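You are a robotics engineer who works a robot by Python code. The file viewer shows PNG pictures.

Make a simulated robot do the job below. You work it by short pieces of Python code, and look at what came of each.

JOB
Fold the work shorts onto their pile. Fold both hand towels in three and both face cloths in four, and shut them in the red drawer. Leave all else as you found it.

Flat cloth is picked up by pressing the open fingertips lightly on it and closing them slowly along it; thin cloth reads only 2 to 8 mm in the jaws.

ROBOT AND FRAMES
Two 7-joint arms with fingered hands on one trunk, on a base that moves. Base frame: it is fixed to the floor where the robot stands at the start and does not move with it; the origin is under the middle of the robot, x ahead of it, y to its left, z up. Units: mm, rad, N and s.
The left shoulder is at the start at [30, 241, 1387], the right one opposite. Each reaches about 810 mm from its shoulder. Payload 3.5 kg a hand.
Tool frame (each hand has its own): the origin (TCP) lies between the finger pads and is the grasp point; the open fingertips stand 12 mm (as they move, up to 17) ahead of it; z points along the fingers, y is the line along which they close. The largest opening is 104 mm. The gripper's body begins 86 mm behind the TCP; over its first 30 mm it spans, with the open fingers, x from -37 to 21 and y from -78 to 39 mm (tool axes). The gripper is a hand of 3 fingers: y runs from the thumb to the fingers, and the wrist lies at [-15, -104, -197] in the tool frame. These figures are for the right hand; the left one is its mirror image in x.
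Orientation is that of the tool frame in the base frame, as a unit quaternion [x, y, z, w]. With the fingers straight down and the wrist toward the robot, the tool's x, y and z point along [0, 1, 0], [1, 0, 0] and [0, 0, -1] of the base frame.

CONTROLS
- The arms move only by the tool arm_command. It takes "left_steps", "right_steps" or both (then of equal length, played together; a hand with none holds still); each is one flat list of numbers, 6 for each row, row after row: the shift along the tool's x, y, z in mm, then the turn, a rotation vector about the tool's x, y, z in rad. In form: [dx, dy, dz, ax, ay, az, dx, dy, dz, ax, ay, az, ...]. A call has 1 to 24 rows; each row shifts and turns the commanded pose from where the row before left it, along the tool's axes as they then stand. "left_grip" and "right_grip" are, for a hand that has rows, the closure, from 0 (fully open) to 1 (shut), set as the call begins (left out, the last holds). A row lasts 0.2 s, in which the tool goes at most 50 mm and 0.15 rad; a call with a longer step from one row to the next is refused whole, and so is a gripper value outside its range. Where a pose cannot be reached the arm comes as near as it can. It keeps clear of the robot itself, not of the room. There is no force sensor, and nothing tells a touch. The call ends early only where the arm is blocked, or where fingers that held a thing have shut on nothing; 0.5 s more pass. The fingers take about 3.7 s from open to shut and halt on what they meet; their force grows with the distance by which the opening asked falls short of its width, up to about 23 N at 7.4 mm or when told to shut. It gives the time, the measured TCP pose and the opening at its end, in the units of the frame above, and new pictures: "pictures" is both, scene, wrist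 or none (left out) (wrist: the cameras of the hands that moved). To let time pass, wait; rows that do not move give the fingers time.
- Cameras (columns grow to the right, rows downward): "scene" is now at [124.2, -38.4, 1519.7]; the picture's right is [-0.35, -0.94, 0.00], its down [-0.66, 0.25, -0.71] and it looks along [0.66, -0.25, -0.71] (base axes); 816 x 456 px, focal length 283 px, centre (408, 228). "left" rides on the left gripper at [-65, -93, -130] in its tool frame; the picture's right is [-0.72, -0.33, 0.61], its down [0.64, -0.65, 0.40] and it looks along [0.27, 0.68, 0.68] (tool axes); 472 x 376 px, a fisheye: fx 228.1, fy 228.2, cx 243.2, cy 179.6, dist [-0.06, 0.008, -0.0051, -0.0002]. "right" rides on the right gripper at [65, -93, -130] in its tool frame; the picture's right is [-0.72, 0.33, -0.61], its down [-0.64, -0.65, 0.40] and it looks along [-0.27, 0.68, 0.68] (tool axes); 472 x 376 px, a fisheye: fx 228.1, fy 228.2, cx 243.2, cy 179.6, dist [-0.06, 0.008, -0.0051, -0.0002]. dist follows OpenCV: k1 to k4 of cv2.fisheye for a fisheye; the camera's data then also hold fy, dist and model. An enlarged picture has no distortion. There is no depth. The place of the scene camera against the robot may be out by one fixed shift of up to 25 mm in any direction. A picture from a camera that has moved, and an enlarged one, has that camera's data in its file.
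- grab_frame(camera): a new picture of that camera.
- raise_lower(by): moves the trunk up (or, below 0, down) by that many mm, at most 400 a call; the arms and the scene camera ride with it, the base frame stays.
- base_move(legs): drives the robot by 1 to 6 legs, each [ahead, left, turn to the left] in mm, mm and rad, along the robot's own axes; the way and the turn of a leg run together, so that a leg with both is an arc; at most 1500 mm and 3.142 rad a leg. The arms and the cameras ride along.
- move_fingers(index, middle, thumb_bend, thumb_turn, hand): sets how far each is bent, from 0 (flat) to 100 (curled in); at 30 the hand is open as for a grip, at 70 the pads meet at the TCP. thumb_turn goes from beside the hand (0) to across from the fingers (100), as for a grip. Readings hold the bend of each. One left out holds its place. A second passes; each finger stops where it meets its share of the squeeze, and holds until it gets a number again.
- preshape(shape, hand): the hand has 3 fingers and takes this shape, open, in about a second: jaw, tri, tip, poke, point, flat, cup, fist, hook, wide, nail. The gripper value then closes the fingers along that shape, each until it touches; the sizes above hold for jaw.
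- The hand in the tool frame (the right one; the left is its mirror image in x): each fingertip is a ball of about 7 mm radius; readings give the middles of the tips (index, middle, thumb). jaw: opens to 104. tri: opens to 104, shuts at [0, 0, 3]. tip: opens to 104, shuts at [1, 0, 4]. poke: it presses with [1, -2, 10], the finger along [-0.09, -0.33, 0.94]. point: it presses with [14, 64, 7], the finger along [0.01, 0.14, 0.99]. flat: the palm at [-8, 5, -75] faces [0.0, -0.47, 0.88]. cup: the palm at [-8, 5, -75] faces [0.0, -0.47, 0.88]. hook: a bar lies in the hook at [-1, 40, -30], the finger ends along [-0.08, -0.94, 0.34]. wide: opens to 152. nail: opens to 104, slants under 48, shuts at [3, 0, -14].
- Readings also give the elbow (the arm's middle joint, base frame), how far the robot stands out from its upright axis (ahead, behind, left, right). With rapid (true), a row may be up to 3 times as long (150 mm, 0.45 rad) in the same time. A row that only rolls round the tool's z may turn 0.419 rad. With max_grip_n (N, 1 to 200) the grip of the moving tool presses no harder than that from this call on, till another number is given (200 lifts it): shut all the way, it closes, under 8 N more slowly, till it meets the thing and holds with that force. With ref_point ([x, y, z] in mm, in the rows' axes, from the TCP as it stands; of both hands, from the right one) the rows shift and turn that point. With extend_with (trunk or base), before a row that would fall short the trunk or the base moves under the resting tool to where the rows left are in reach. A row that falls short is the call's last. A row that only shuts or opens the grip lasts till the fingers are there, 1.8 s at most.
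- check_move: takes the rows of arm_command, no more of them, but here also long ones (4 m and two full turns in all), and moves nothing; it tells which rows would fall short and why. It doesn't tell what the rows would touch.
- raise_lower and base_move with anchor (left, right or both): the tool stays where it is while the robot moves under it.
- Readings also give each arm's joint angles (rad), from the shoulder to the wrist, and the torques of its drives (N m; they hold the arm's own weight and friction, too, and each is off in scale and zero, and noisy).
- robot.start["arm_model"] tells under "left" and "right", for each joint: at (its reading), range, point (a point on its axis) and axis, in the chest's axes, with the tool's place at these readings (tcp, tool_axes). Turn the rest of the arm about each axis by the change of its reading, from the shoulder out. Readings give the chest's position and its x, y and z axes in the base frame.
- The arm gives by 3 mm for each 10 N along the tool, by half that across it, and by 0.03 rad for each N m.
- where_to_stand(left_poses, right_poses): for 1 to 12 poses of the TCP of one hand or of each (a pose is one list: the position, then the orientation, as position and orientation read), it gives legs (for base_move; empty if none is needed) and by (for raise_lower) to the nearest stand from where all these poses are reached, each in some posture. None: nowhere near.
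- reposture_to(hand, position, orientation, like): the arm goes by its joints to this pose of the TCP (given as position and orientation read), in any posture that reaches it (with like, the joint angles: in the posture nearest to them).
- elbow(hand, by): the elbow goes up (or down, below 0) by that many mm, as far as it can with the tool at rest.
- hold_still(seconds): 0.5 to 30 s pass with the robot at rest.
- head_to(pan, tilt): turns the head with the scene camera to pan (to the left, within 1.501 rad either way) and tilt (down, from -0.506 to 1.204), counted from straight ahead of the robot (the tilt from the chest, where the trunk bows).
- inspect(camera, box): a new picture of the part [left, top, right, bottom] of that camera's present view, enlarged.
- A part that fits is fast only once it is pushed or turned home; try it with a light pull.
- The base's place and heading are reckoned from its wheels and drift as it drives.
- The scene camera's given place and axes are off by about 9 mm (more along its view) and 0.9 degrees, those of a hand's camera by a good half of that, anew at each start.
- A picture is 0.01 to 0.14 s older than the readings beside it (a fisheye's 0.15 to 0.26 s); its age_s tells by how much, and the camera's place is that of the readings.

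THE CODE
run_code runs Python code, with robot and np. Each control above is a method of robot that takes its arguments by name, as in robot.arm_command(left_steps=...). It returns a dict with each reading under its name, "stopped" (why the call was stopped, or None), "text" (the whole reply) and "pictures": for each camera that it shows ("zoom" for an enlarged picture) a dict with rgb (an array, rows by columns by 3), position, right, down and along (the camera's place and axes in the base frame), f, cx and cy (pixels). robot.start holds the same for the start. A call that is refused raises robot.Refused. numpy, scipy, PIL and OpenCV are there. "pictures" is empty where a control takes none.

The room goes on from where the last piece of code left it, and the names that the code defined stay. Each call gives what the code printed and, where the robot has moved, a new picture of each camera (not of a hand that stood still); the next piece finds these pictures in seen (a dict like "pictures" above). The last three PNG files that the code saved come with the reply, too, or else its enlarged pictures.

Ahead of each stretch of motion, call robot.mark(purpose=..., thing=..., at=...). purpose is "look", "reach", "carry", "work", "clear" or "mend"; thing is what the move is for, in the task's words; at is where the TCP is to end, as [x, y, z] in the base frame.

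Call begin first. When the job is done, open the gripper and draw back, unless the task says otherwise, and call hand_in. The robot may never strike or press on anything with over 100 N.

Request:
begin()

```text
The code runs in /workdir/runs/start0.
time: 0.0
left_position: [279.7, -47.9, 872.9]
left_orientation: [0.707, 0.707, 0.0, 0.0]
left_opening: 103.6
left_shape: jaw
left_bend: [30.0, 30.0, 30.0, 97.0]
left_fingertips: [[-6.4, 57.8, 3.4], [11.4, 58.8, 4.7], [0.6, -58.8, 2.4]]
left_joint angles: [0.009, -0.016, -1.058, 1.614, -0.597, -1.309, 1.121]
left_joint torques: [2.76, -5.12, -0.3, 3.39, -0.61, 0.4, 0.05]
left_elbow: [38.0, 211.0, 1086.0]
right_position: [295.3, -350.4, 884.2]
right_orientation: [0.706, 0.708, -0.002, 0.0]
right_opening: 103.6
right_shape: jaw
right_bend: [30.0, 30.0, 30.0, 97.0]
right_fingertips: [[5.6, 57.6, 3.3], [-11.4, 59.1, 4.1], [-0.6, -58.9, 2.1]]
right_joint angles: [-0.513, 0.585, 0.019, 1.979, 0.33, -0.764, 0.298]
right_joint torques: [0.48, 4.94, 3.24, 4.52, -0.05, 0.58, 0.03]
right_elbow: [-75.0, -407.0, 1157.0]
trunk travel left (down, up): [-482.0, 272.0]
robot x, y, heading: [2.9, -0.5, 0.0]
stands out: [370.0, 240.0, 300.0, 480.0]
chest position: [10.1, 0.0, 1387.5]
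chest axes: [[0.9996, 0.0, -0.028], [0.0, 1.0, 0.0], [0.028, 0.0, 0.9996]]
head pan, tilt: [-0.363, 0.784]
at 0 s; pictures: scene, right, left
```

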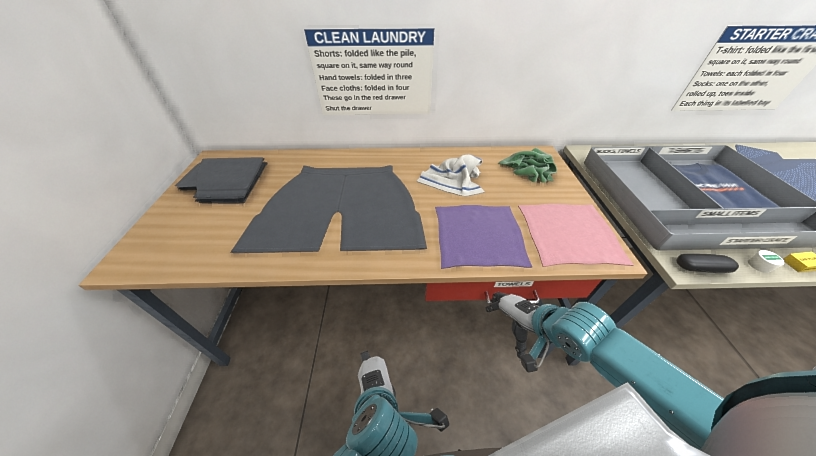

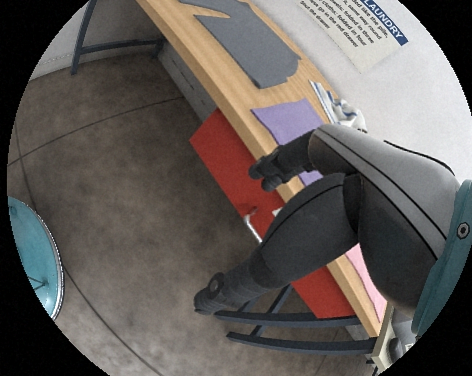

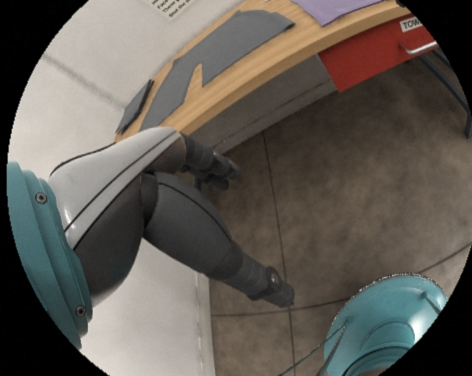

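```python
print(robot.start.keys())
print(robot.start['arm_model'])
from PIL import Image
for k,v in robot.start['pictures'].items():
    print(k,{a:b for a,b in v.items() if a!='rgb'})
r=robot.inspect(camera='scene',box=[280,15,460,125])
r=robot.inspect(camera='scene',box=[160,135,300,215])
r=robot.inspect(camera='scene',box=[220,140,440,270])
```

```text
dict_keys(['stopped', 'text', 'time', 'left_position', 'left_orientation', 'left_opening', 'left_shape', 'left_bend', 'left_fingertips', 'left_joint angles', 'left_joint torques', 'left_elbow', 'right_position', 'right_orientation', 'right_opening', 'right_shape', 'right_bend', 'right_fingertips', 'right_joint angles', 'right_joint torques', 'right_elbow', 'trunk travel left (down, up)', 'robot x, y, heading', 'stands out', 'chest position', 'chest axes', 'head pan, tilt', 'pictures', 'arm_model'])
{'left': {'at': [0.00873, -0.01518, -1.05784, 1.6146, -0.5976, -1.3097, 1.11998], 'range': [[-1.15192, 2.96706], [-0.40143, 2.56563], [-2.56563, 2.56563], [0.03491, 2.51327], [-2.86234, 2.86234], [-2.00713, 2.00713], [-3.00197, 3.00197]], 'point': [[20.0, 173.5, 0.0], [20.0, 240.5, 0.0], [20.8, 239.1, -90.5], [36.7, 210.9, -301.1], [81.2, 131.9, -324.3], [173.9, -32.7, -312.6], [208.3, -32.8, -355.6]], 'axis': [[0.0, -1.0, 0.0], [1.0, 0.0, 0.0087], [-0.0087, 0.0152, 0.9998], [-0.8713, -0.4907, -0.0002], [-0.4897, 0.8697, -0.0613], [-0.7034, -0.4357, -0.5617], [-0.6242, 0.0004, 0.7813]], 'slides': [False, False, False, False, False, False, False], 'tcp': [283.9, -47.9, -506.9], 'tool_axes': [[0.0002, 1.0, -0.0003], [0.9996, -0.0002, 0.0283], [0.0283, -0.0003, -0.9996]]}, 'right': {'at': [-0.51365, 0.58399, 0.01902, 1.9792, 0.32952, -0.76515, 0.29775], 'range': [[-1.15192, 2.96706], [-0.40143, 2.56563], [-2.56563, 2.56563], [0.03491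, 2.51327], [-2.86234, 2.86234], [-2.00713, 2.00713], [-3.00197, 3.00197]], 'point': [[20.0, -173.5, 0.0], [20.0, -240.5, 0.0], [-17.1, -290.4, -65.8], [-78.5, -407.3, -233.0], [6.8, -403.8, -271.4], [189.9, -365.1, -300.5], [224.1, -365.2, -343.6]], 'axis': [[0.0, -1.0, 0.0], [-0.871, 0.0, 0.4913], [-0.4099, -0.5513, -0.7267], [0.2542, -0.8342, 0.4894], [0.9667, 0.2043, -0.1539], [0.2313, -0.955, 0.1854], [0.6217, -0.0014, -0.7833]], 'slides': [False, False, False, False, False, False, False], 'tcp': [299.2, -350.4, -495.1], 'tool_axes': [[-0.0016, 1.0, -0.0031], [0.9997, 0.0017, 0.0251], [0.0251, -0.0031, -0.9997]]}}
scene {'position': array([ 124.2,  -38.4, 1519.7]), 'right': array([-0.3547, -0.935 ,  0.    ]), 'down': array([-0.6601,  0.2504, -0.7082]), 'along': array([ 0.6621, -0.2512, -0.706 ]), 'f': 283.0, 'cx': 408.0, 'cy': 228.0, 'age_s': 0.041}
right {'position': array([ 202.2, -286.2, 1014.5]), 'right': array([ 0.33  , -0.7163,  0.6148]), 'down': array([-0.6525, -0.6437, -0.3998]), 'along': array([ 0.6822, -0.2692, -0.6798]), 'f': 228.1, 'cx': 243.2, 'cy': 179.6, 'fy': 228.2, 'dist': array([-0.06  ,  0.008 , -0.0051, -0.0002]), 'model': 'fisheye', 'age_s': 0.199}
left {'position': array([ 186.8, -112.6, 1002.7]), 'right': array([-0.3258, -0.7197, -0.6131]), 'down': array([-0.6533,  0.6401, -0.4043]), 'along': array([ 0.6834,  0.2688, -0.6788]), 'f': 228.1, 'cx': 243.2, 'cy': 179.6, 'fy': 228.2, 'dist': array([-0.06  ,  0.008 , -0.0051, -0.0002]), 'model': 'fisheye', 'age_s': 0.17}
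at 0 s; pictures: 002_zoom.png, 003_zoom.png, 004_zoom.png
```

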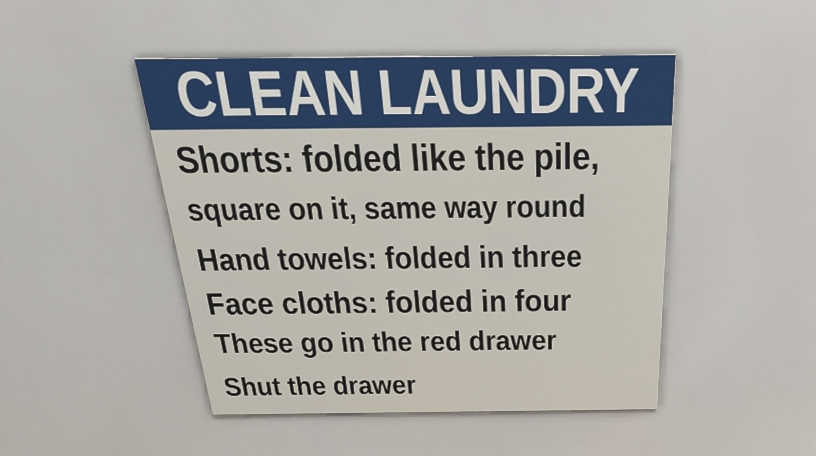

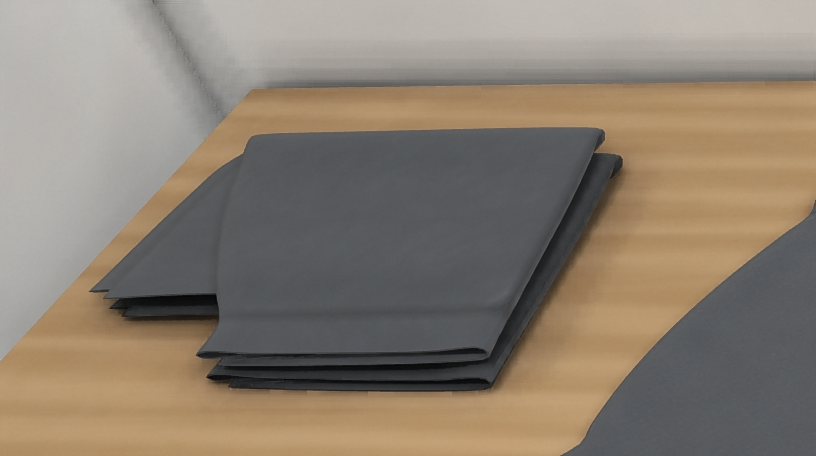

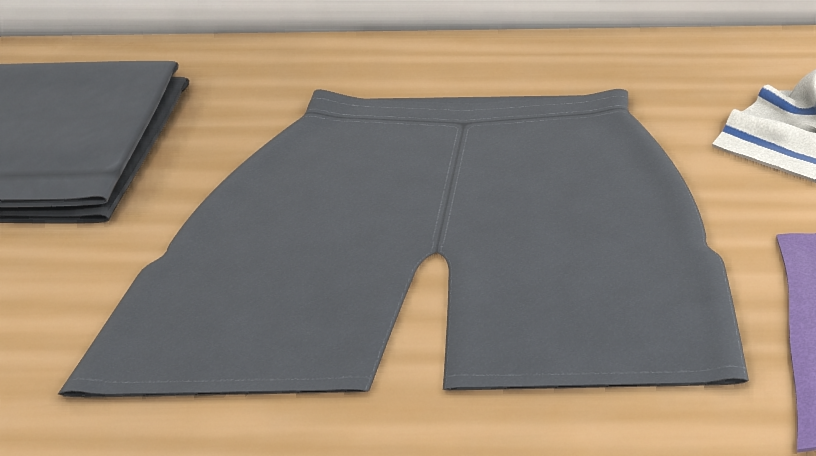

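```python
r=robot.inspect(camera='scene',box=[410,135,580,210])
r=robot.inspect(camera='scene',box=[410,190,660,330])
r=robot.inspect(camera='scene',box=[560,10,816,300])
```

```text
at 0 s; pictures: 005_zoom.png, 006_zoom.png, 007_zoom.png
```

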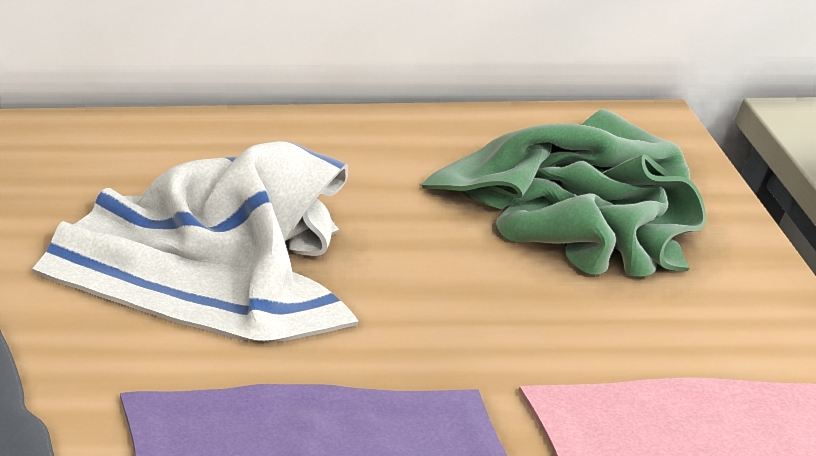

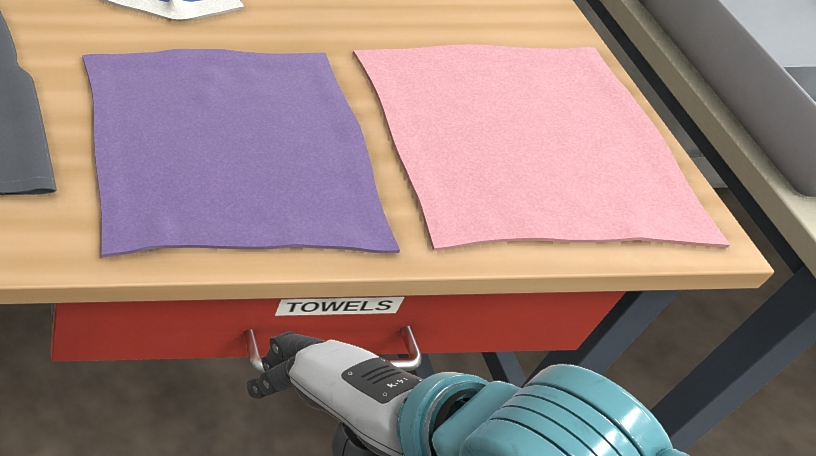

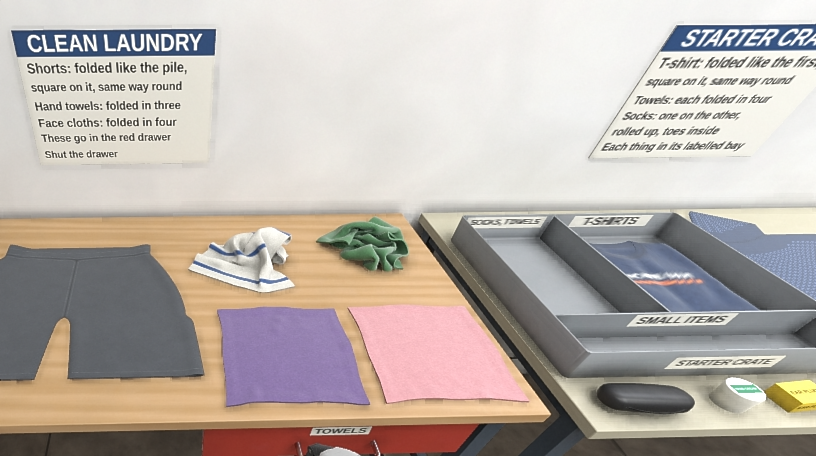

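```python
import cv2, numpy as np
from scipy.spatial.transform import Rotation as Rot
np.set_printoptions(precision=1,suppress=True,linewidth=160)
def ray(p,u,v):
    if p.get('model')=='fisheye':
        K=np.array([[p['f'],0,p['cx']],[0,p['fy'],p['cy']],[0,0,1.]])
        xd=(u-p['cx'])/p['f']; yd=(v-p['cy'])/p['fy']
        td=np.hypot(xd,yd); k=p['dist']; th=td
        for _ in range(30):
            f=th*(1+k[0]*th**2+k[1]*th**4+k[2]*th**6+k[3]*th**8)-td
            df=1+3*k[0]*th**2+5*k[1]*th**4+7*k[2]*th**6+9*k[3]*th**8
            th-=f/df
        s=np.sin(th)/max(td,1e-9)
        d=p['right']*xd*s+p['down']*yd*s+p['along']*np.cos(th)
    else:
        d=p['right']*(u-p['cx'])/p['f']+p['down']*(v-p['cy'])/p.get('fy',p['f'])+p['along']
    return np.array(p['position'],float),d/np.linalg.norm(d)
def onz(p,u,v,z):
    o,d=ray(p,u,v); return o+d*(z-o[2])/d[2]
def proj(p,X):
    X=np.asarray(X,float); D=X-p['position']
    x=D@p['right'];y=D@p['down'];z=D@p['along']
    if p.get('model')=='fisheye':
        r=np.hypot(x,y); th=np.arctan2(r,z);k=p['dist']
        td=th*(1+k[0]*th**2+k[1]*th**4+k[2]*th**6+k[3]*th**8)
        return np.stack([p['cx']+p['f']*td*x/np.maximum(r,1e-9),p['cy']+p['fy']*td*y/np.maximum(r,1e-9)],-1)
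    return np.stack([p['cx']+p['f']*x/z,p['cy']+p.get('fy',p['f'])*y/z],-1)
def tri(*obs):
    A=np.zeros((3,3));b=np.zeros(3);R=[]
    for p,u,v in obs:
        o,d=ray(p,u,v);M=np.eye(3)-np.outer(d,d);A+=M;b+=M@o;R.append((o,M))
    X=np.linalg.solve(A,b)
    return X,[round(float(np.linalg.norm(M@(X-o))),1) for o,M in R]
def save(p,name,s=1):
    im=p['rgb'] if isinstance(p,dict) else p
    if s!=1: im=cv2.resize(im,None,fx=s,fy=s,interpolation=cv2.INTER_CUBIC)
    Image.fromarray(im).save(name)
S0=robot.start['pictures']
zr=robot.inspect(camera='right',box=[170,0,340,180])['pictures']['zoom']
zl=robot.inspect(camera='left',box=[250,0,450,110])['pictures']['zoom']
zs=robot.inspect(camera='scene',box=[300,190,560,320])['pictures']['zoom']
for z in (zr,zl,zs): print({a:b for a,b in z.items() if a!='rgb'},z['rgb'].shape)
```

```text
{'position': array([ 202.2, -286.2, 1014.5]), 'right': array([ 0.3, -0.7,  0.6]), 'down': array([-0.7, -0.6, -0.4]), 'along': array([ 0.7, -0.3, -0.7]), 'f': 389.4, 'cx': 199.6, 'cy': 471.1, 'age_s': 0.199} (472, 472, 3)
{'position': array([ 186.8, -112.6, 1002.7]), 'right': array([-0.3, -0.7, -0.6]), 'down': array([-0.7,  0.6, -0.4]), 'along': array([ 0.7,  0.3, -0.7]), 'f': 223.3, 'cx': -7.0, 'cy': 478.7, 'age_s': 0.17} (472, 472, 3)
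{'position': array([ 124.2,  -38.4, 1519.7]), 'right': array([-0.4, -0.9,  0. ]), 'down': array([-0.7,  0.3, -0.7]), 'along': array([ 0.7, -0.3, -0.7]), 'f': 888.2, 'cx': 339.0, 'cy': 143.3, 'age_s': 0.041} (456, 816, 3)
at 0 s; pictures: 008_zoom.png, 009_zoom.png, 010_zoom.png
```

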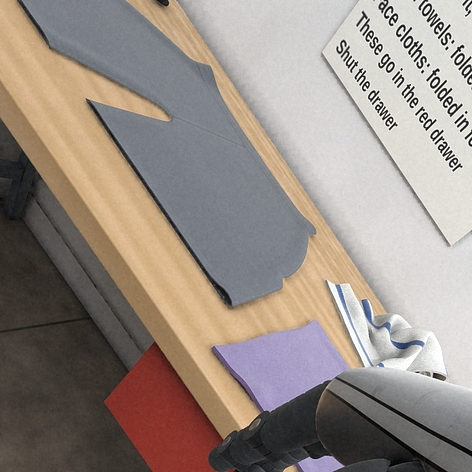

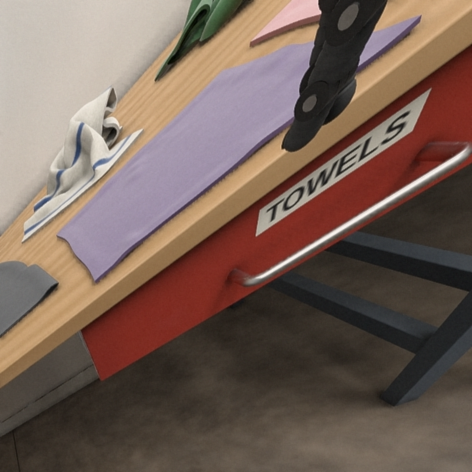

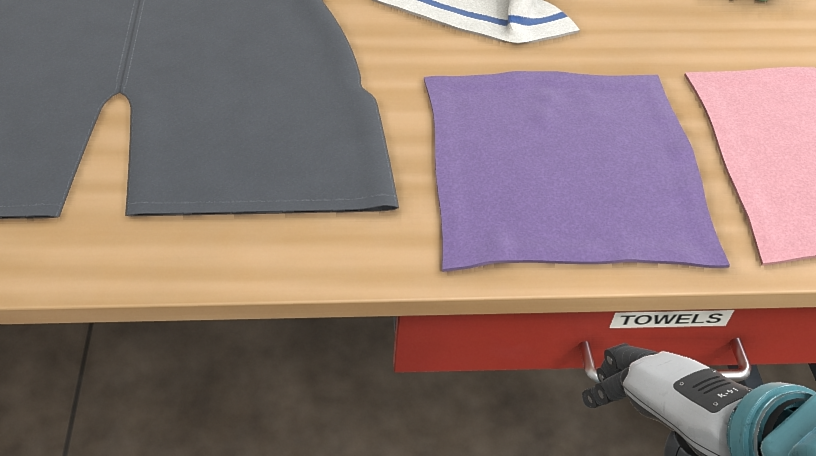

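```python
print('purple near-left',tri((zs,443,269),(zr,212,347),(zl,95,279)))
print('purple far-left',tri((zs,425,77),(zr,315,320),(zl,58,235)))
print('purple near-right',tri((zs,728,265),(zl,420,16)))
print('pink near-left',tri((zs,762,263),(zl,420,16)))
print('shorts corner',tri((zs,398,207),(zr,231,304),(zl,57,283)))
print('shorts inner',tri((zs,126,214),(zr,87,99)))
print('drawer bl',tri((zs,395,372),(zr,105,401),(zl,101,380)))
print('handle l root',tri((zs,586,344),(zl,236,275)))
print('handle r root',tri((zs,738,340),(zl,430,150)))
print('label bl',tri((zs,611,328),(zl,256,236)))
print('label br',tri((zs,726,326),(zl,413,132)))
```

```text
purple near-left (array([ 593.8, -332. ,  787.9]), [7.4, 9.3, 9.3])
purple far-left (array([ 878.6, -443.3,  787.3]), [3.8, 5.8, 9.3])
purple near-right (array([ 489. , -608.8,  794.7]), [12.0, 12.0])
pink near-left (array([ 498.6, -650.8,  778.7]), [0.8, 0.8])
shorts corner (array([ 686.1, -319.1,  791.7]), [5.8, 8.2, 7.4])
shorts inner (array([770.6, -37. , 798.7]), [11.1, 11.1])
drawer bl (array([ 592.4, -284.6,  612.2]), [10.9, 11.1, 7.9])
handle l root (array([ 530.2, -501.8,  650.5]), [12.1, 12.1])
handle r root (array([ 461.6, -648.5,  670.6]), [14.0, 14.0])
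label bl (array([ 516.9, -512.4,  696.9]), [10.5, 10.5])
label br (array([ 467.8, -623.6,  704.9]), [12.8, 12.8])
at 0 s; pictures: none, as the robot has not moved
```

```python
def tiles(cam='scene',box=(0,0,816,456),s=3):
    W,H=816/s,456/s
    l,t,r,b=box; out=[]
    nx=int(np.ceil((r-l)/W)); ny=int(np.ceil((b-t)/H))
    for i in range(nx):
        for j in range(ny):
            x0=min(l+i*W,816-W);y0=min(t+j*H,456-H)
            out.append(robot.inspect(camera=cam,box=[int(x0),int(y0),int(x0+W),int(y0+H)])['pictures']['zoom'])
    return out
def ortho(ps,O,ang,xr,yr,z,res=1.5,name=None,grid=100,gain=1.0):
    # table frame: origin O, x axis at heading ang ; picture: up=+x, left=+y
    ex=np.array([np.cos(ang),np.sin(ang),0]);ey=np.array([-np.sin(ang),np.cos(ang),0])
    xs=np.arange(xr[1],xr[0],-res);ys=np.arange(yr[1],yr[0],-res)
    X=np.array([O[0],O[1],z])+xs[:,None,None]*ex+ys[None,:,None]*ey
    im=np.zeros((len(xs),len(ys),3),np.uint8)
    for p in ps:
        uv=proj(p,X).astype(np.float32); h,w=p['rgb'].shape[:2]
        ok=(uv[...,0]>=0)&(uv[...,0]<=w-1)&(uv[...,1]>=0)&(uv[...,1]<=h-1)&(((X-p['position'])@p['along'])>0)
        m=cv2.remap(p['rgb'],uv[...,0],uv[...,1],cv2.INTER_LINEAR)
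        im[ok]=m[ok]
    im=np.clip(im.astype(float)*gain,0,255).astype(np.uint8)
    raw=im.copy()
    if grid:
        ov=im.copy()
        for x in np.arange(np.ceil(xr[0]/grid)*grid,xr[1],grid):
            r=int(round((xr[1]-x)/res));cv2.line(ov,(0,r),(im.shape[1],r),(0,255,255),1)
        for y in np.arange(np.ceil(yr[0]/grid)*grid,yr[1],grid):
            c=int(round((yr[1]-y)/res));cv2.line(ov,(c,0),(c,im.shape[0]),(0,255,255),1)
        im=cv2.addWeighted(ov,0.35,im,0.65,0)
        for x in np.arange(np.ceil(xr[0]/grid)*grid,xr[1],grid):
            r=int(round((xr[1]-x)/res));cv2.putText(im,str(int(x)),(2,r-2),0,0.4,(255,0,0),1)
        for y in np.arange(np.ceil(yr[0]/grid)*grid,yr[1],grid):
            c=int(round((yr[1]-y)/res));cv2.putText(im,str(int(y)),(c+2,12),0,0.4,(255,0,0),1)
    if name: Image.fromarray(im).save(name)
    return raw
T0=tiles(box=(60,130,816,330),s=3)
sc=S0['scene']
for n,(u,v) in dict(fl=(80,286),fr=(647,272),bl=(201,151),br=(553,147)).items(): print(n,onz(sc,u,v,785))
ortho([sc]+T0,(0,0),-0.363,(450,1500),(-1200,1200),785,res=1.6,name='map0.png');
```

```text
fl [933.8 724.5 785. ]
fr [ 358.2 -940.4  785. ]
bl [1700.3  483.4  785. ]
br [ 1101.2 -1209.    785. ]
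at 0 s; pictures: map0.png
```

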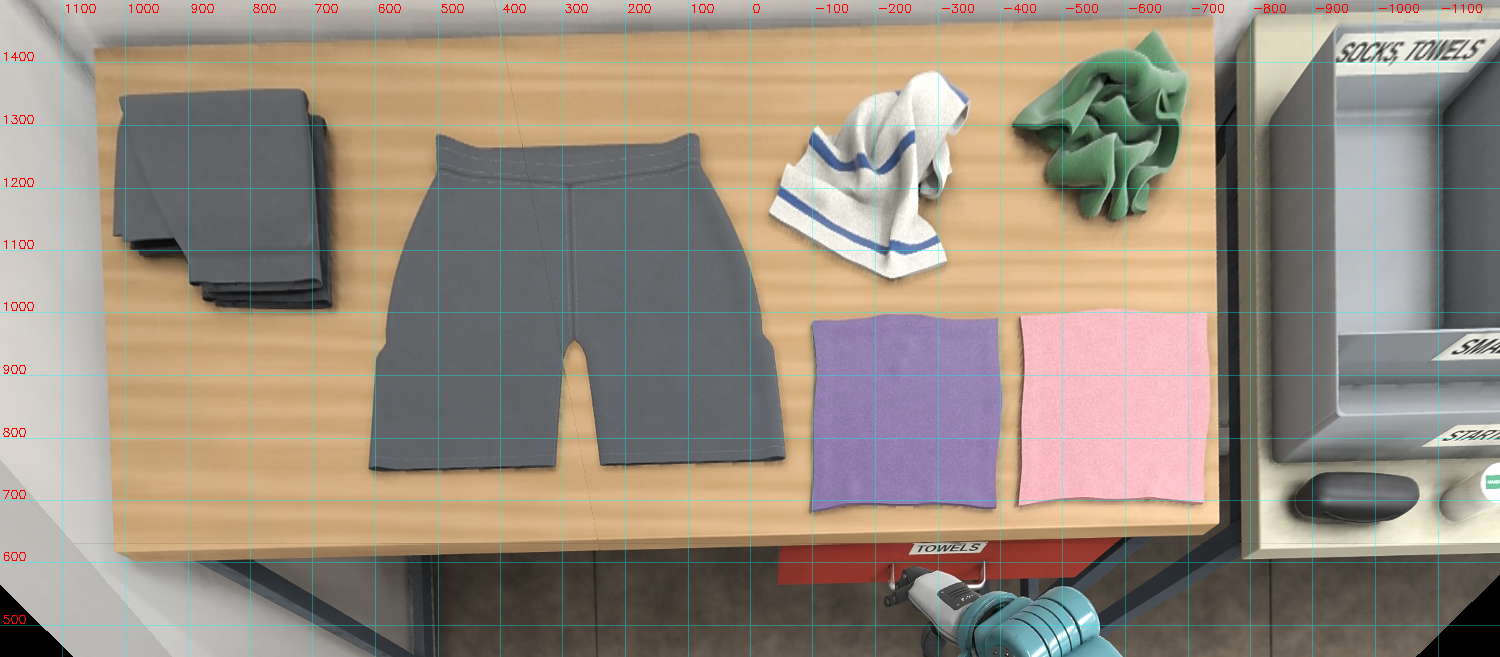

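```python
ANG=-0.3375
def Rz(a): return Rot.from_euler('z',a).as_matrix()
RT=Rz(ANG)
def T2B(p): return RT@np.array(p,float)
def B2T(p): return RT.T@np.array(p,float)
R0=np.array([[0,1,0],[1,0,0],[0,0,-1.]]).T
def ori(yaw=0,pitch=0,roll=0):
    # in T frame; yaw deg (left +), pitch deg (fingers lean toward tool +y), roll about tool y
    return Rz(np.radians(yaw))@R0@Rot.from_euler('x',-np.radians(pitch)).as_matrix()@Rot.from_euler('y',np.radians(roll)).as_matrix()
def poseB(p,R): return list(map(float,T2B(p)))+list(map(float,Rot.from_matrix(RT@R).as_quat()))
print(ori(0,20))
for x in (800,1000,1100,1200,1280):
    for pit in (0,30):
        r=robot.where_to_stand(right_poses=[poseB([x,-240,797],ori(0,pit))],left_poses=[poseB([x,240,797],ori(0,pit))])
        print(x,pit,r['text'])
ortho([sc]+T0,(0,0),ANG,(450,1500),(-1200,1200),785,res=1.6,name='map0.png');
```

```text
[[ 0.   0.9  0.3]
 [ 1.   0.   0. ]
 [ 0.   0.3 -0.9]]
800 0 legs: [[150.0, -75.0, 0.0]]
by: -400.0
800 30 legs: [[75.0, -75.0, 0.0]]
by: -400.0
1000 0 legs: [[375.0, -225.0, 0.0]]
by: -300.0
1000 30 legs: [[300.0, -75.0, 0.0]]
by: -400.0
1100 0 legs: [[525.0, -75.0, 0.0], [0.0, 0.0, -0.262]]
by: -200.0
1100 30 legs: [[300.0, -150.0, 0.0], [0.0, 0.0, -0.262]]
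by: -400.0
1200 0 legs: None
by: None
1200 30 legs: [[375.0, -225.0, 0.0], [0.0, 0.0, -0.262]]
by: -300.0
1280 0 legs: None
by: None
1280 30 legs: None
by: None
at 0 s; pictures: scene, map0.png
```

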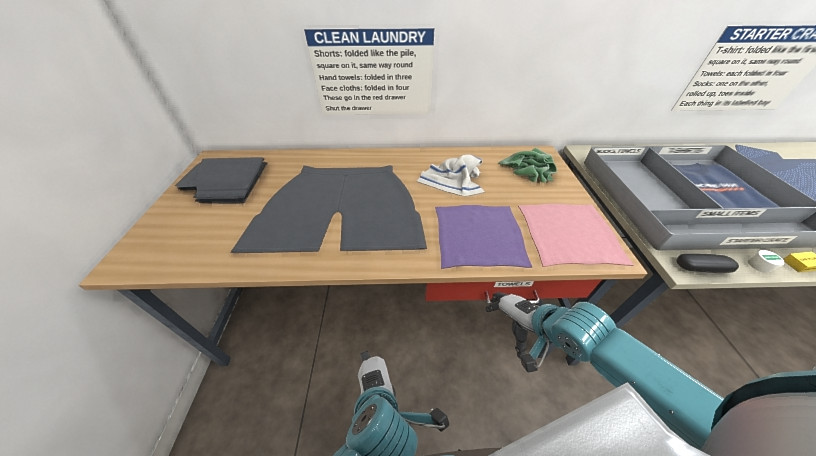

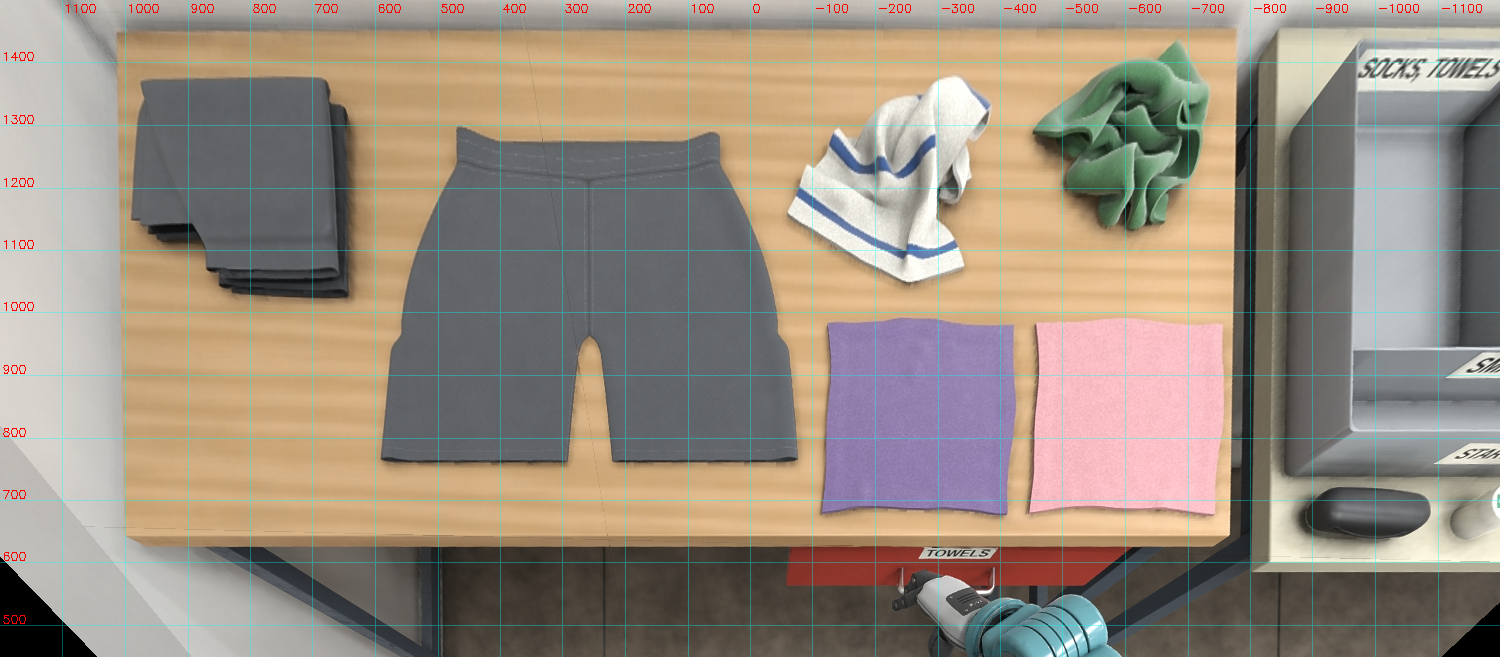

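```python
fl=robot.grab_frame(camera='left')['pictures']['left']; fr=robot.grab_frame(camera='right')['pictures']['right']
save(fl,'a.png',2); save(fr,'b.png',2)
for u,v in [(325,355),(340,310),(380,282),(420,275),(445,290)]: print(onz(fl,u,v,250),onz(fl,u,v,100))
for u,v in [(10,197),(40,220),(62,270),(55,315)]: print(onz(fr,u,v,250),onz(fr,u,v,100))
z=robot.inspect(camera='scene',box=[80,260,680,456])['pictures']['zoom']; save(z,'c.png')
```

```text
[ 75.6 203.4 250. ] [ 53.4 266.4 100. ]
[206.7  87.1 250. ] [210.7 126.9 100. ]
[210.3 -69.7 250. ] [215.  -61.1 100. ]
[ 136.6 -189.8  250. ] [ 126.6 -205.2  100. ]
[  24.6 -237.4  250. ] [  -7.7 -262.3  100. ]
[176.4 125.2 250. ] [171.3 205.9 100. ]
[220.8 -30.1 250. ] [224.5  20.2 100. ]
[ 151.2 -190.1  250. ] [ 141.2 -171.3  100. ]
[  -5.3 -239.8  250. ] [ -46.  -230.7  100. ]
at 0 s; pictures: a.png, b.png, c.png
```

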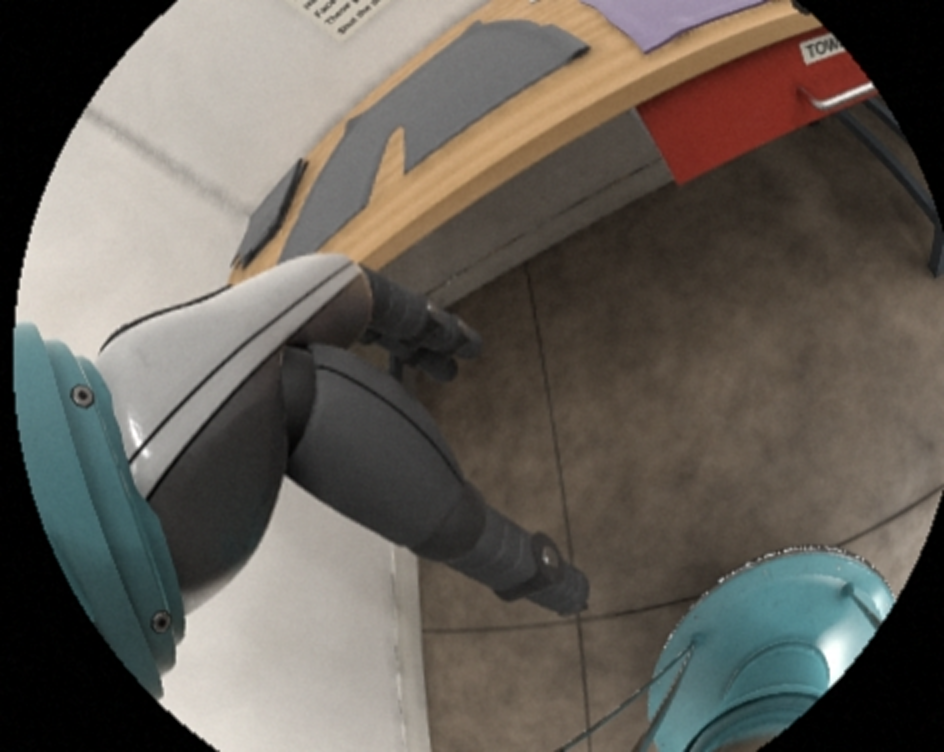

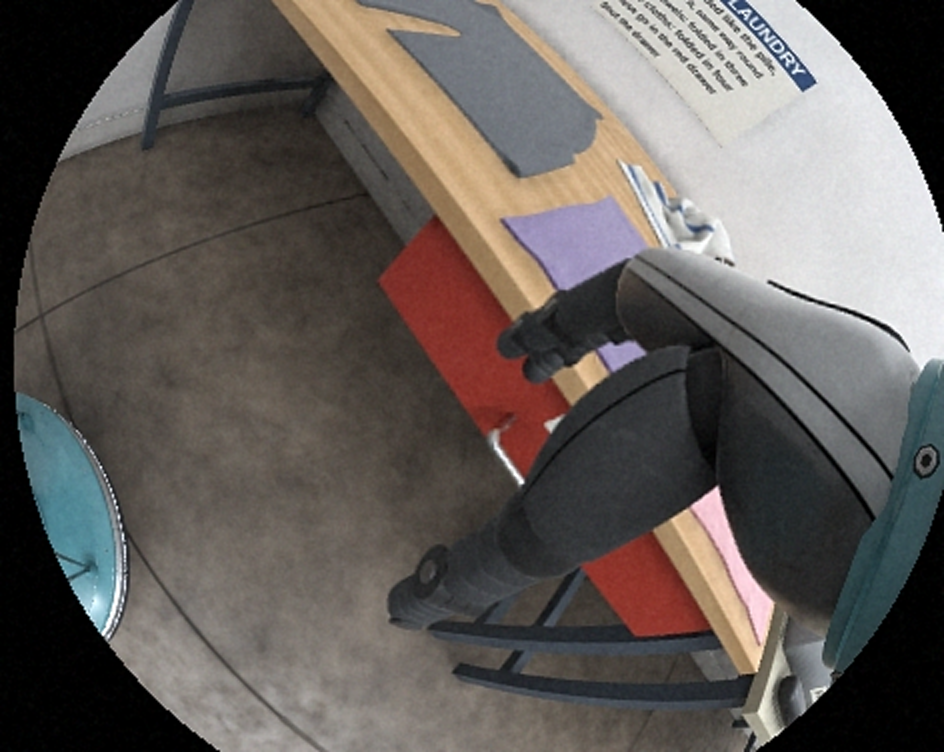

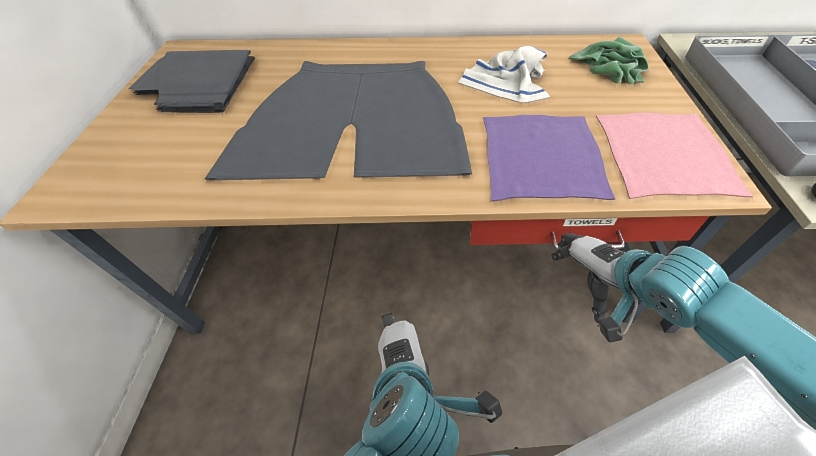

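```python
from scipy.optimize import least_squares
AM=robot.start['arm_model']
def rotv(a,t):
    K=np.array([[0,-a[2],a[1]],[a[2],0,-a[0]],[-a[1],a[0],0]]);return np.eye(3)+np.sin(t)*K+(1-np.cos(t))*K@K
MOD={}
for h in ('left','right'):
    m=AM[h]; MOD[h]=dict(at=np.array(m['at']),rng=np.array(m['range']),pt=np.array(m['point']),ax=np.array([np.array(a)/np.linalg.norm(a) for a in m['axis']]),tcp=np.array(m['tcp']),R=Rot.from_matrix(np.array(m['tool_axes']).T).as_matrix())
def fk(h,q,full=False):
    m=MOD[h];R=np.eye(3);t=np.zeros(3);P=[];A=[]
    for i in range(7):
        p=R@m['pt'][i]+t;a=R@m['ax'][i];P.append(p);A.append(a)
        Q=rotv(a,q[i]-m['at'][i]);R=Q@R;t=Q@(t-p)+p
    x=R@m['tcp']+t;Rt=R@m['R']
    return (x,Rt,np.array(P),np.array(A)) if full else (x,Rt)
def ik(h,x,Rt,q0,it=60,marg=0.04):
    m=MOD[h];q=np.array(q0,float);lo=m['rng'][:,0]+marg;hi=m['rng'][:,1]-marg
    for k in range(it):
        xx,RR,P,A=fk(h,q,True)
        e=np.r_[x-xx,200*Rot.from_matrix(Rt@RR.T).as_rotvec()]
        if np.linalg.norm(e)<0.3:break
        J=np.vstack([np.cross(A,xx-P).T,200*A.T])
        free=np.ones(7,bool)
        for _ in range(3):
            Jf=J*free
            dq=Jf.T@np.linalg.solve(Jf@Jf.T+150*np.eye(6),e)
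            bad=((q<=lo+1e-6)&(dq<0))|((q>=hi-1e-6)&(dq>0))
            if not (bad&free).any():break
            free&=~bad
        s=np.abs(dq).max()
        if s>0.3:dq*=0.3/s
        q=np.clip(q+dq,lo,hi)
    return q,float(np.linalg.norm(e))
for h in ('left','right'):
    x,R,P,A=fk(h,np.zeros(7),True);print(h,x,'\n',np.round(R,2),'\n',P,'\n',np.round(A,2).tolist())
st=robot.start
def ready(h): return np.array(st[h+'_joint angles'])
# how far can the right hand get at table height, by pitch and by trunk height (chest z), model
for cz in (1000,1100,1200,1300):
    row=[]
    for pit in (0,15,30,45):
        best=None;q=np.array([0.3,0.4,0,1.5,0,-0.5,0])
        for x in range(300,900,10):
            q,e=ik('right',np.array([x,-240,797-cz]),ori(0,pit),q)
            if e<1:best=x
        row.append(best)
    print(cz,row)
```

```text
left [ -15.3  225.5 -800.5] 
 [[-0.   0.8 -0.6]
 [ 1.   0.  -0. ]
 [ 0.  -0.6 -0.8]] 
 [[  20.   173.5    0. ]
 [  20.   240.5    0. ]
 [  20.   240.5  -90.5]
 [  48.7  240.5 -301.6]
 [  20.   240.5 -390.7]
 [  20.   240.5 -580. ]
 [  20.1  240.5 -635.1]] 
 [[0.0, -1.0, 0.0], [1.0, 0.0, -0.0], [0.0, 0.0, 1.0], [0.0, -1.0, -0.0], [0.0, 0.0, 1.0], [0.0, -1.0, -0.0], [0.0, -0.0, 1.0]]
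right [ -15.3 -225.3 -800.5] 
 [[-0.   0.8 -0.6]
 [ 1.   0.   0. ]
 [ 0.  -0.6 -0.8]] 
 [[  20.  -173.5    0. ]
 [  20.  -240.5    0. ]
 [  20.  -240.5  -90.5]
 [  48.7 -240.5 -301.6]
 [  20.  -240.5 -390.7]
 [  20.  -240.5 -580.1]
 [  20.  -240.5 -635.1]] 
 [[0.0, -1.0, 0.0], [-1.0, 0.0, -0.0], [0.0, 0.0, -1.0], [-0.0, -1.0, -0.0], [-0.0, 0.0, -1.0], [0.0, -1.0, -0.0], [-0.0, 0.0, -1.0]]
1000 [700, 750, 780, 800]
1100 [690, 730, 760, 760]
1200 [670, 700, 710, 700]
1300 [620, 640, 640, 620]
at 0 s; pictures: none, as the robot has not moved
```

```python
from scipy.interpolate import PchipInterpolator, CubicSpline
from scipy.spatial.transform import RotationSpline, Slerp
LAST=dict(robot.start); CMD={}
def meas(h,r=None):
    r=r or LAST
    return B2T(r[h+'_position']), RT.T@Rot.from_quat(r[h+'_orientation']).as_matrix()
def sync(hs=('left','right')):
    for h in hs: CMD[h]=meas(h)
sync()
def baseT():
    x,y,a=LAST['robot x, y, heading']; p=B2T([x,y,0]); return p[0],p[1],a-ANG
def upd(r):
    for k,v in r.items():
        if k not in('pictures',): LAST[k]=v
    return r
def ypr(R):
    M=R@R0.T  # relative to straight down
    z=R[:,2];y=R[:,1]
    yaw=np.degrees(np.arctan2(y[1],y[0])); Rl=(Rz(np.radians(yaw))@R0).T@R
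    e=Rot.from_matrix(Rl).as_euler('XYZ',degrees=True)
    return np.array([yaw,-e[0],e[1]])
def show(r=None):
    if r is not None and r.get('stopped'): print('STOPPED:',r['stopped'])
    b=baseT()
    print('t=%.1f base %.0f %.0f %.1f chest'%(LAST['time'],b[0],b[1],np.degrees(b[2])),B2T(LAST['chest position']),'bow %.3f'%(-LAST['chest axes'][0][2]))
    for h in('left','right'):
        p,R=meas(h);print(' ',h,p,'ypr',ypr(R),'dev',p-CMD[h][0],'open',LAST[h+'_opening'],'elbow',B2T(LAST[h+'_elbow']),'q',np.round(LAST[h+'_joint angles'],2).tolist())
def sample(W,v=42,w=0.13,ease=True,n=None,kind='pchip',start=None):
    # W: hand -> list of (p,R); returns hand -> list of poses (one for each row)
    K=len(next(iter(W.values())));P={};Q={}
    for h,l in W.items():
        s=(start or CMD)[h]
        P[h]=np.array([s[0]]+[np.array(a[0],float) for a in l]);Q[h]=Rot.from_matrix(np.array([s[1]]+[a[1] for a in l]))
    c=np.full(K,1e-3)
    for h in W:
        c=np.maximum(c,np.linalg.norm(np.diff(P[h],axis=0),axis=1)/v)
        c=np.maximum(c,(Q[h][:-1].inv()*Q[h][1:]).magnitude()/w)
    t=np.r_[0,np.cumsum(c)]
    F={h:((PchipInterpolator if kind=='pchip' else CubicSpline)(t,P[h]) if K>1 else (lambda s,h=h:P[h][0]+np.outer(s/t[-1],P[h][1]-P[h][0]))) for h in W}
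    G={h:Slerp(t,Q[h]) for h in W}
    N=n or max(1,int(np.ceil(t[-1]))+(1 if ease and t[-1]>1.5 else 0))
    while True:
        sp=np.ones(N)
        if ease and N>=3: sp[0]=0.55;sp[-1]=0.45
        s=np.clip(np.r_[0,np.cumsum(sp)]/sp.sum()*t[-1],0,t[-1])
        ok=True;out={}
        for h in W:
            p=F[h](s);q=G[h](s)
            if np.linalg.norm(np.diff(p,axis=0),axis=1).max()>49.5 or (q[:-1].inv()*q[1:]).magnitude().max()>0.148: ok=False
            out[h]=list(zip(p[1:],q.as_matrix()[1:]))
        if ok: return out
        N+=1
def torows(s,poses):
    p0,Ra=s;rows=[]
    for p,R in poses:
        rows+=list(Ra.T@(p-p0))+list(Rot.from_matrix(Ra.T@R).as_rotvec());p0,Ra=p,R
    return [float(round(x,5)) for x in rows]
def play(S,lg=None,rg=None,pictures=None,quiet=False,**kw):
    N=len(next(iter(S.values())));nch=int(np.ceil(N/24));sz=int(np.ceil(N/nch))
    for i in range(0,N,sz):
        a={h+'_steps':torows(CMD[h],S[h][i:i+sz]) for h in S}
        if i==0:
            if lg is not None:a['left_grip']=float(lg)
            if rg is not None:a['right_grip']=float(rg)
        if pictures and i+sz>=N:a['pictures']=pictures
        r=upd(robot.arm_command(**a,**kw))
        for h in S: CMD[h]=S[h][i:i+sz][-1]
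        bad=r['stopped'] or any(np.linalg.norm(meas(h)[0]-CMD[h][0])>20 for h in S)
        if bad:
            print('!!',r['text'][:600]);show(r);sync(S.keys());r['bad']=True;return r
    if not quiet: show(r)
    return r
def mv(L=None,R=None,lg=None,rg=None,v=42,w=0.13,n=None,ease=True,kind='pchip',**kw):
    W={}
    if L is not None:W['left']=L
    if R is not None:W['right']=R
    return play(sample(W,v,w,ease,n,kind),lg,rg,**kw)
def chk(L=None,R=None,v=42):
    W={}
    if L is not None:W['left']=L
    if R is not None:W['right']=R
    S=sample(W,v);N=len(next(iter(S.values())))
    idx=np.unique(np.linspace(0,N-1,min(N,24)).round().astype(int))
    r=robot.check_move(**{h+'_steps':torows(CMD[h],[S[h][i] for i in idx]) for h in S})
    print(len(idx),'rows:',r['text'][:900]);return r
def mark(purpose,thing,at): robot.mark(purpose=purpose,thing=thing,at=[float(x) for x in T2B(at)])
def rel(p,yaw=0,pitch=0,roll=0):
    x,y,a=baseT(); return Rz(a)@np.array(p,float)+[x,y,0], ori(yaw+np.degrees(a),pitch,roll)
show()
Lw=[rel([400,200,1110],-10,0)];Rw=[rel([330,-270,1110],90,0)]
chk(Lw,Rw)
```

```text
t=0.0 base 3 0 19.3 chest [   9.5    3.3 1387.5] bow 0.028
  left [279.8  47.4 872.9] ypr [19.3  0.   0. ] dev [0. 0. 0.] open 103.6 elbow [ -34.   211.7 1086. ] q [0.01, -0.02, -1.06, 1.61, -0.6, -1.31, 1.12]
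  right [ 394.7 -232.8  884.2] ypr [19.5 -0.2 -0.2] dev [0. 0. 0.] open 103.6 elbow [  64.  -408.9 1157. ] q [-0.51, 0.58, 0.02, 1.98, 0.33, -0.76, 0.3]
14 rows: every row is in reach
left fingertips at the last pose, as now bent (base frame): [[459.0, 184.0, 1107.0], [463.0, 200.0, 1105.0], [345.0, 210.0, 1107.0]]
right fingertips at the last pose, as now bent (base frame): [[327.0, -213.0, 1107.0], [344.0, -212.0, 1106.0], [333.0, -330.0, 1108.0]]
at 0 s; pictures: scene
```

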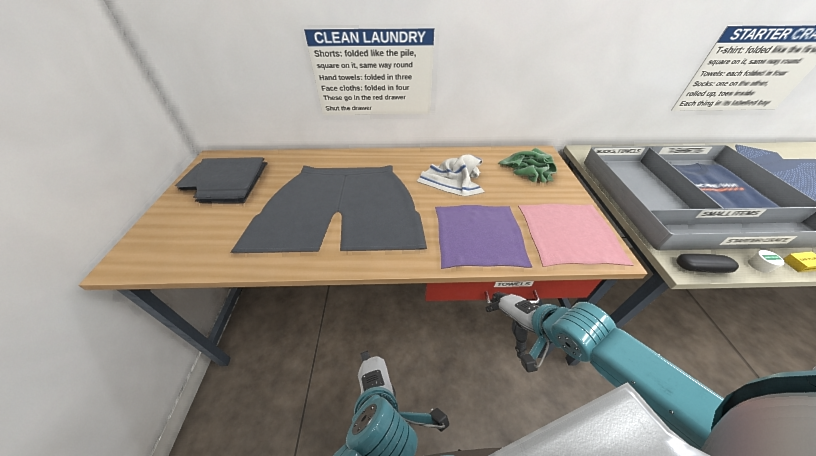

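```python
def tipsB(h,r=None):
    r=r or LAST
    return np.array(r[h+'_position'])+np.array(r[h+'_fingertips'])@Rot.from_quat(r[h+'_orientation']).as_matrix().T
def zoom_at(X,cam='scene',half=70,ref=None,name=None,pts=None,B=False):
    # enlarged picture round a T-frame point
    p=ref or robot.grab_frame(camera=cam)['pictures'][cam]
    u,v=proj(p,X if B else T2B(X));H,W=p['rgb'].shape[:2]
    hh=half*H/W if cam=='scene' else half
    l=int(np.clip(u-half,0,W-2*half));t=int(np.clip(v-hh,0,H-2*hh))
    z=robot.inspect(camera=cam,box=[l,t,int(l+2*half),int(t+2*hh)])['pictures']['zoom']
    if name:
        im=z['rgb'].copy()
        if pts is not None:
            for q in proj(z,np.array(pts)): cv2.circle(im,(int(round(q[0])),int(round(q[1]))),3,(255,0,0),-1)
        save(im,name)
    return z
CAL=[]
zc=zoom_at(tipsB('right').mean(0),B=True,name='cal0.png',pts=tipsB('right')); CAL.append((zc,tipsB('right')))
mark('reach','work shorts',Rw[0][0])
r=mv(Lw,Rw,lg=0.35,rg=0.35,pictures='both')
save(r['pictures']['right'],'a.png',2)
```

```text
t=3.3 base 3 0 19.3 chest [   9.5    3.2 1387.7] bow 0.028
  left [ 313.7  322.  1109.6] ypr [ 9.2 -0.   0.2] dev [-0.4  0.4 -0.4] open 66.7 elbow [  -1.1  410.8 1144. ] q [0.34, 0.54, -0.36, 2.33, 0.44, -1.72, 0.5]
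  right [ 403.4 -145.2 1110.2] ypr [109.5  -0.3   0. ] dev [-0.2 -0.2  0.2] open 69.6 elbow [ 267.  -443.6 1264. ] q [0.39, 1.12, -0.39, 2.04, 1.72, -1.4, -0.97]
at 3 s; pictures: scene, right, left, cal0.png, a.png
```

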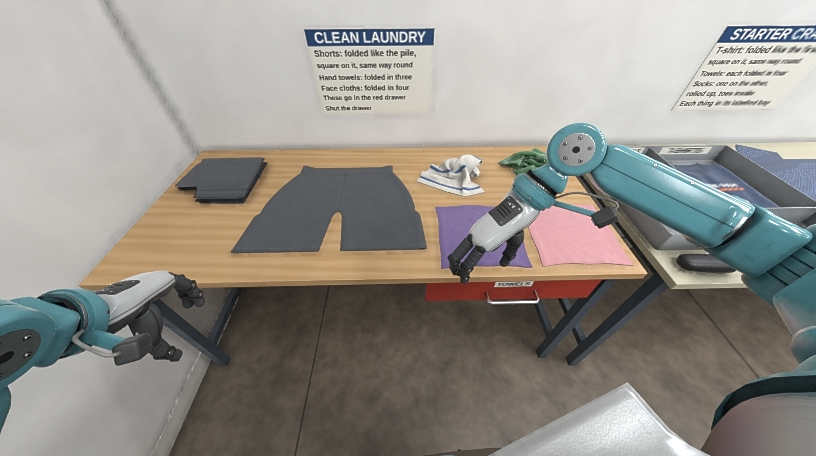

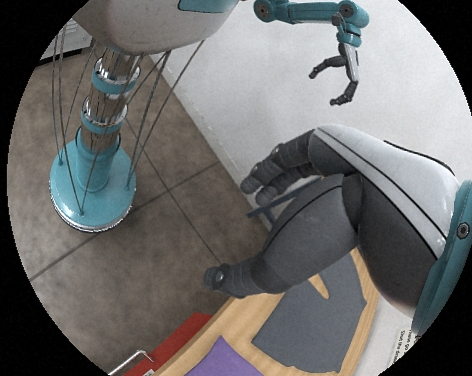

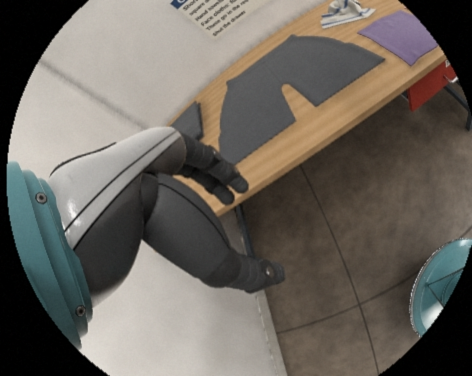

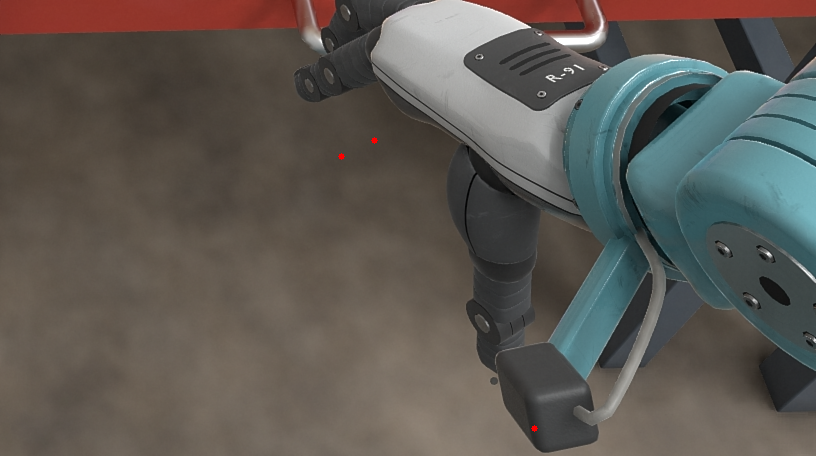

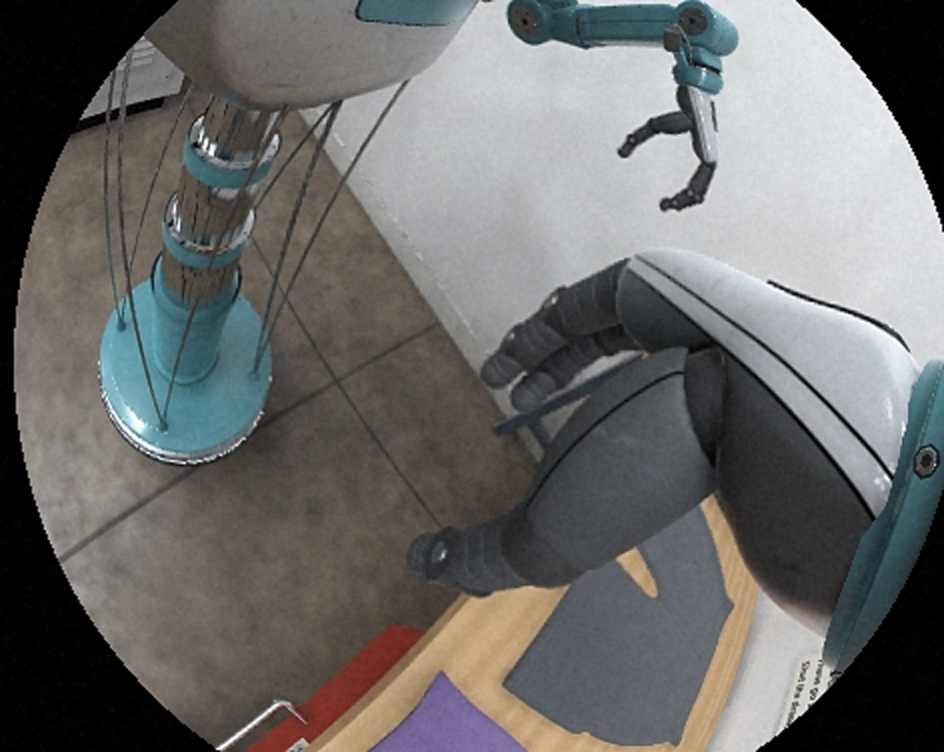

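```python
z1=zoom_at(tipsB('right').mean(0),B=True,name='cal1.png',pts=tipsB('right')); CAL.append((z1,tipsB('right')))
z2=zoom_at(tipsB('left').mean(0),B=True,name='cal2.png',pts=tipsB('left')); CAL.append((z2,tipsB('left')))
zb=robot.inspect(camera='right',box=[30,0,240,240])['pictures']['zoom']
im=zb['rgb'].copy()
for zz in (100,400,600,785,1000,1100):
    for rr,c in ((150,(255,0,0)),):
        a=np.linspace(0,2*np.pi,60);X=np.c_[3+rr*np.cos(a),rr*np.sin(a),np.full(60,zz)]
        for q in proj(zb,X): cv2.circle(im,(int(q[0]),int(q[1])),1,c,-1)
save(im,'body.png',2)
```

```text
at 3 s; pictures: cal1.png, cal2.png, body.png
```

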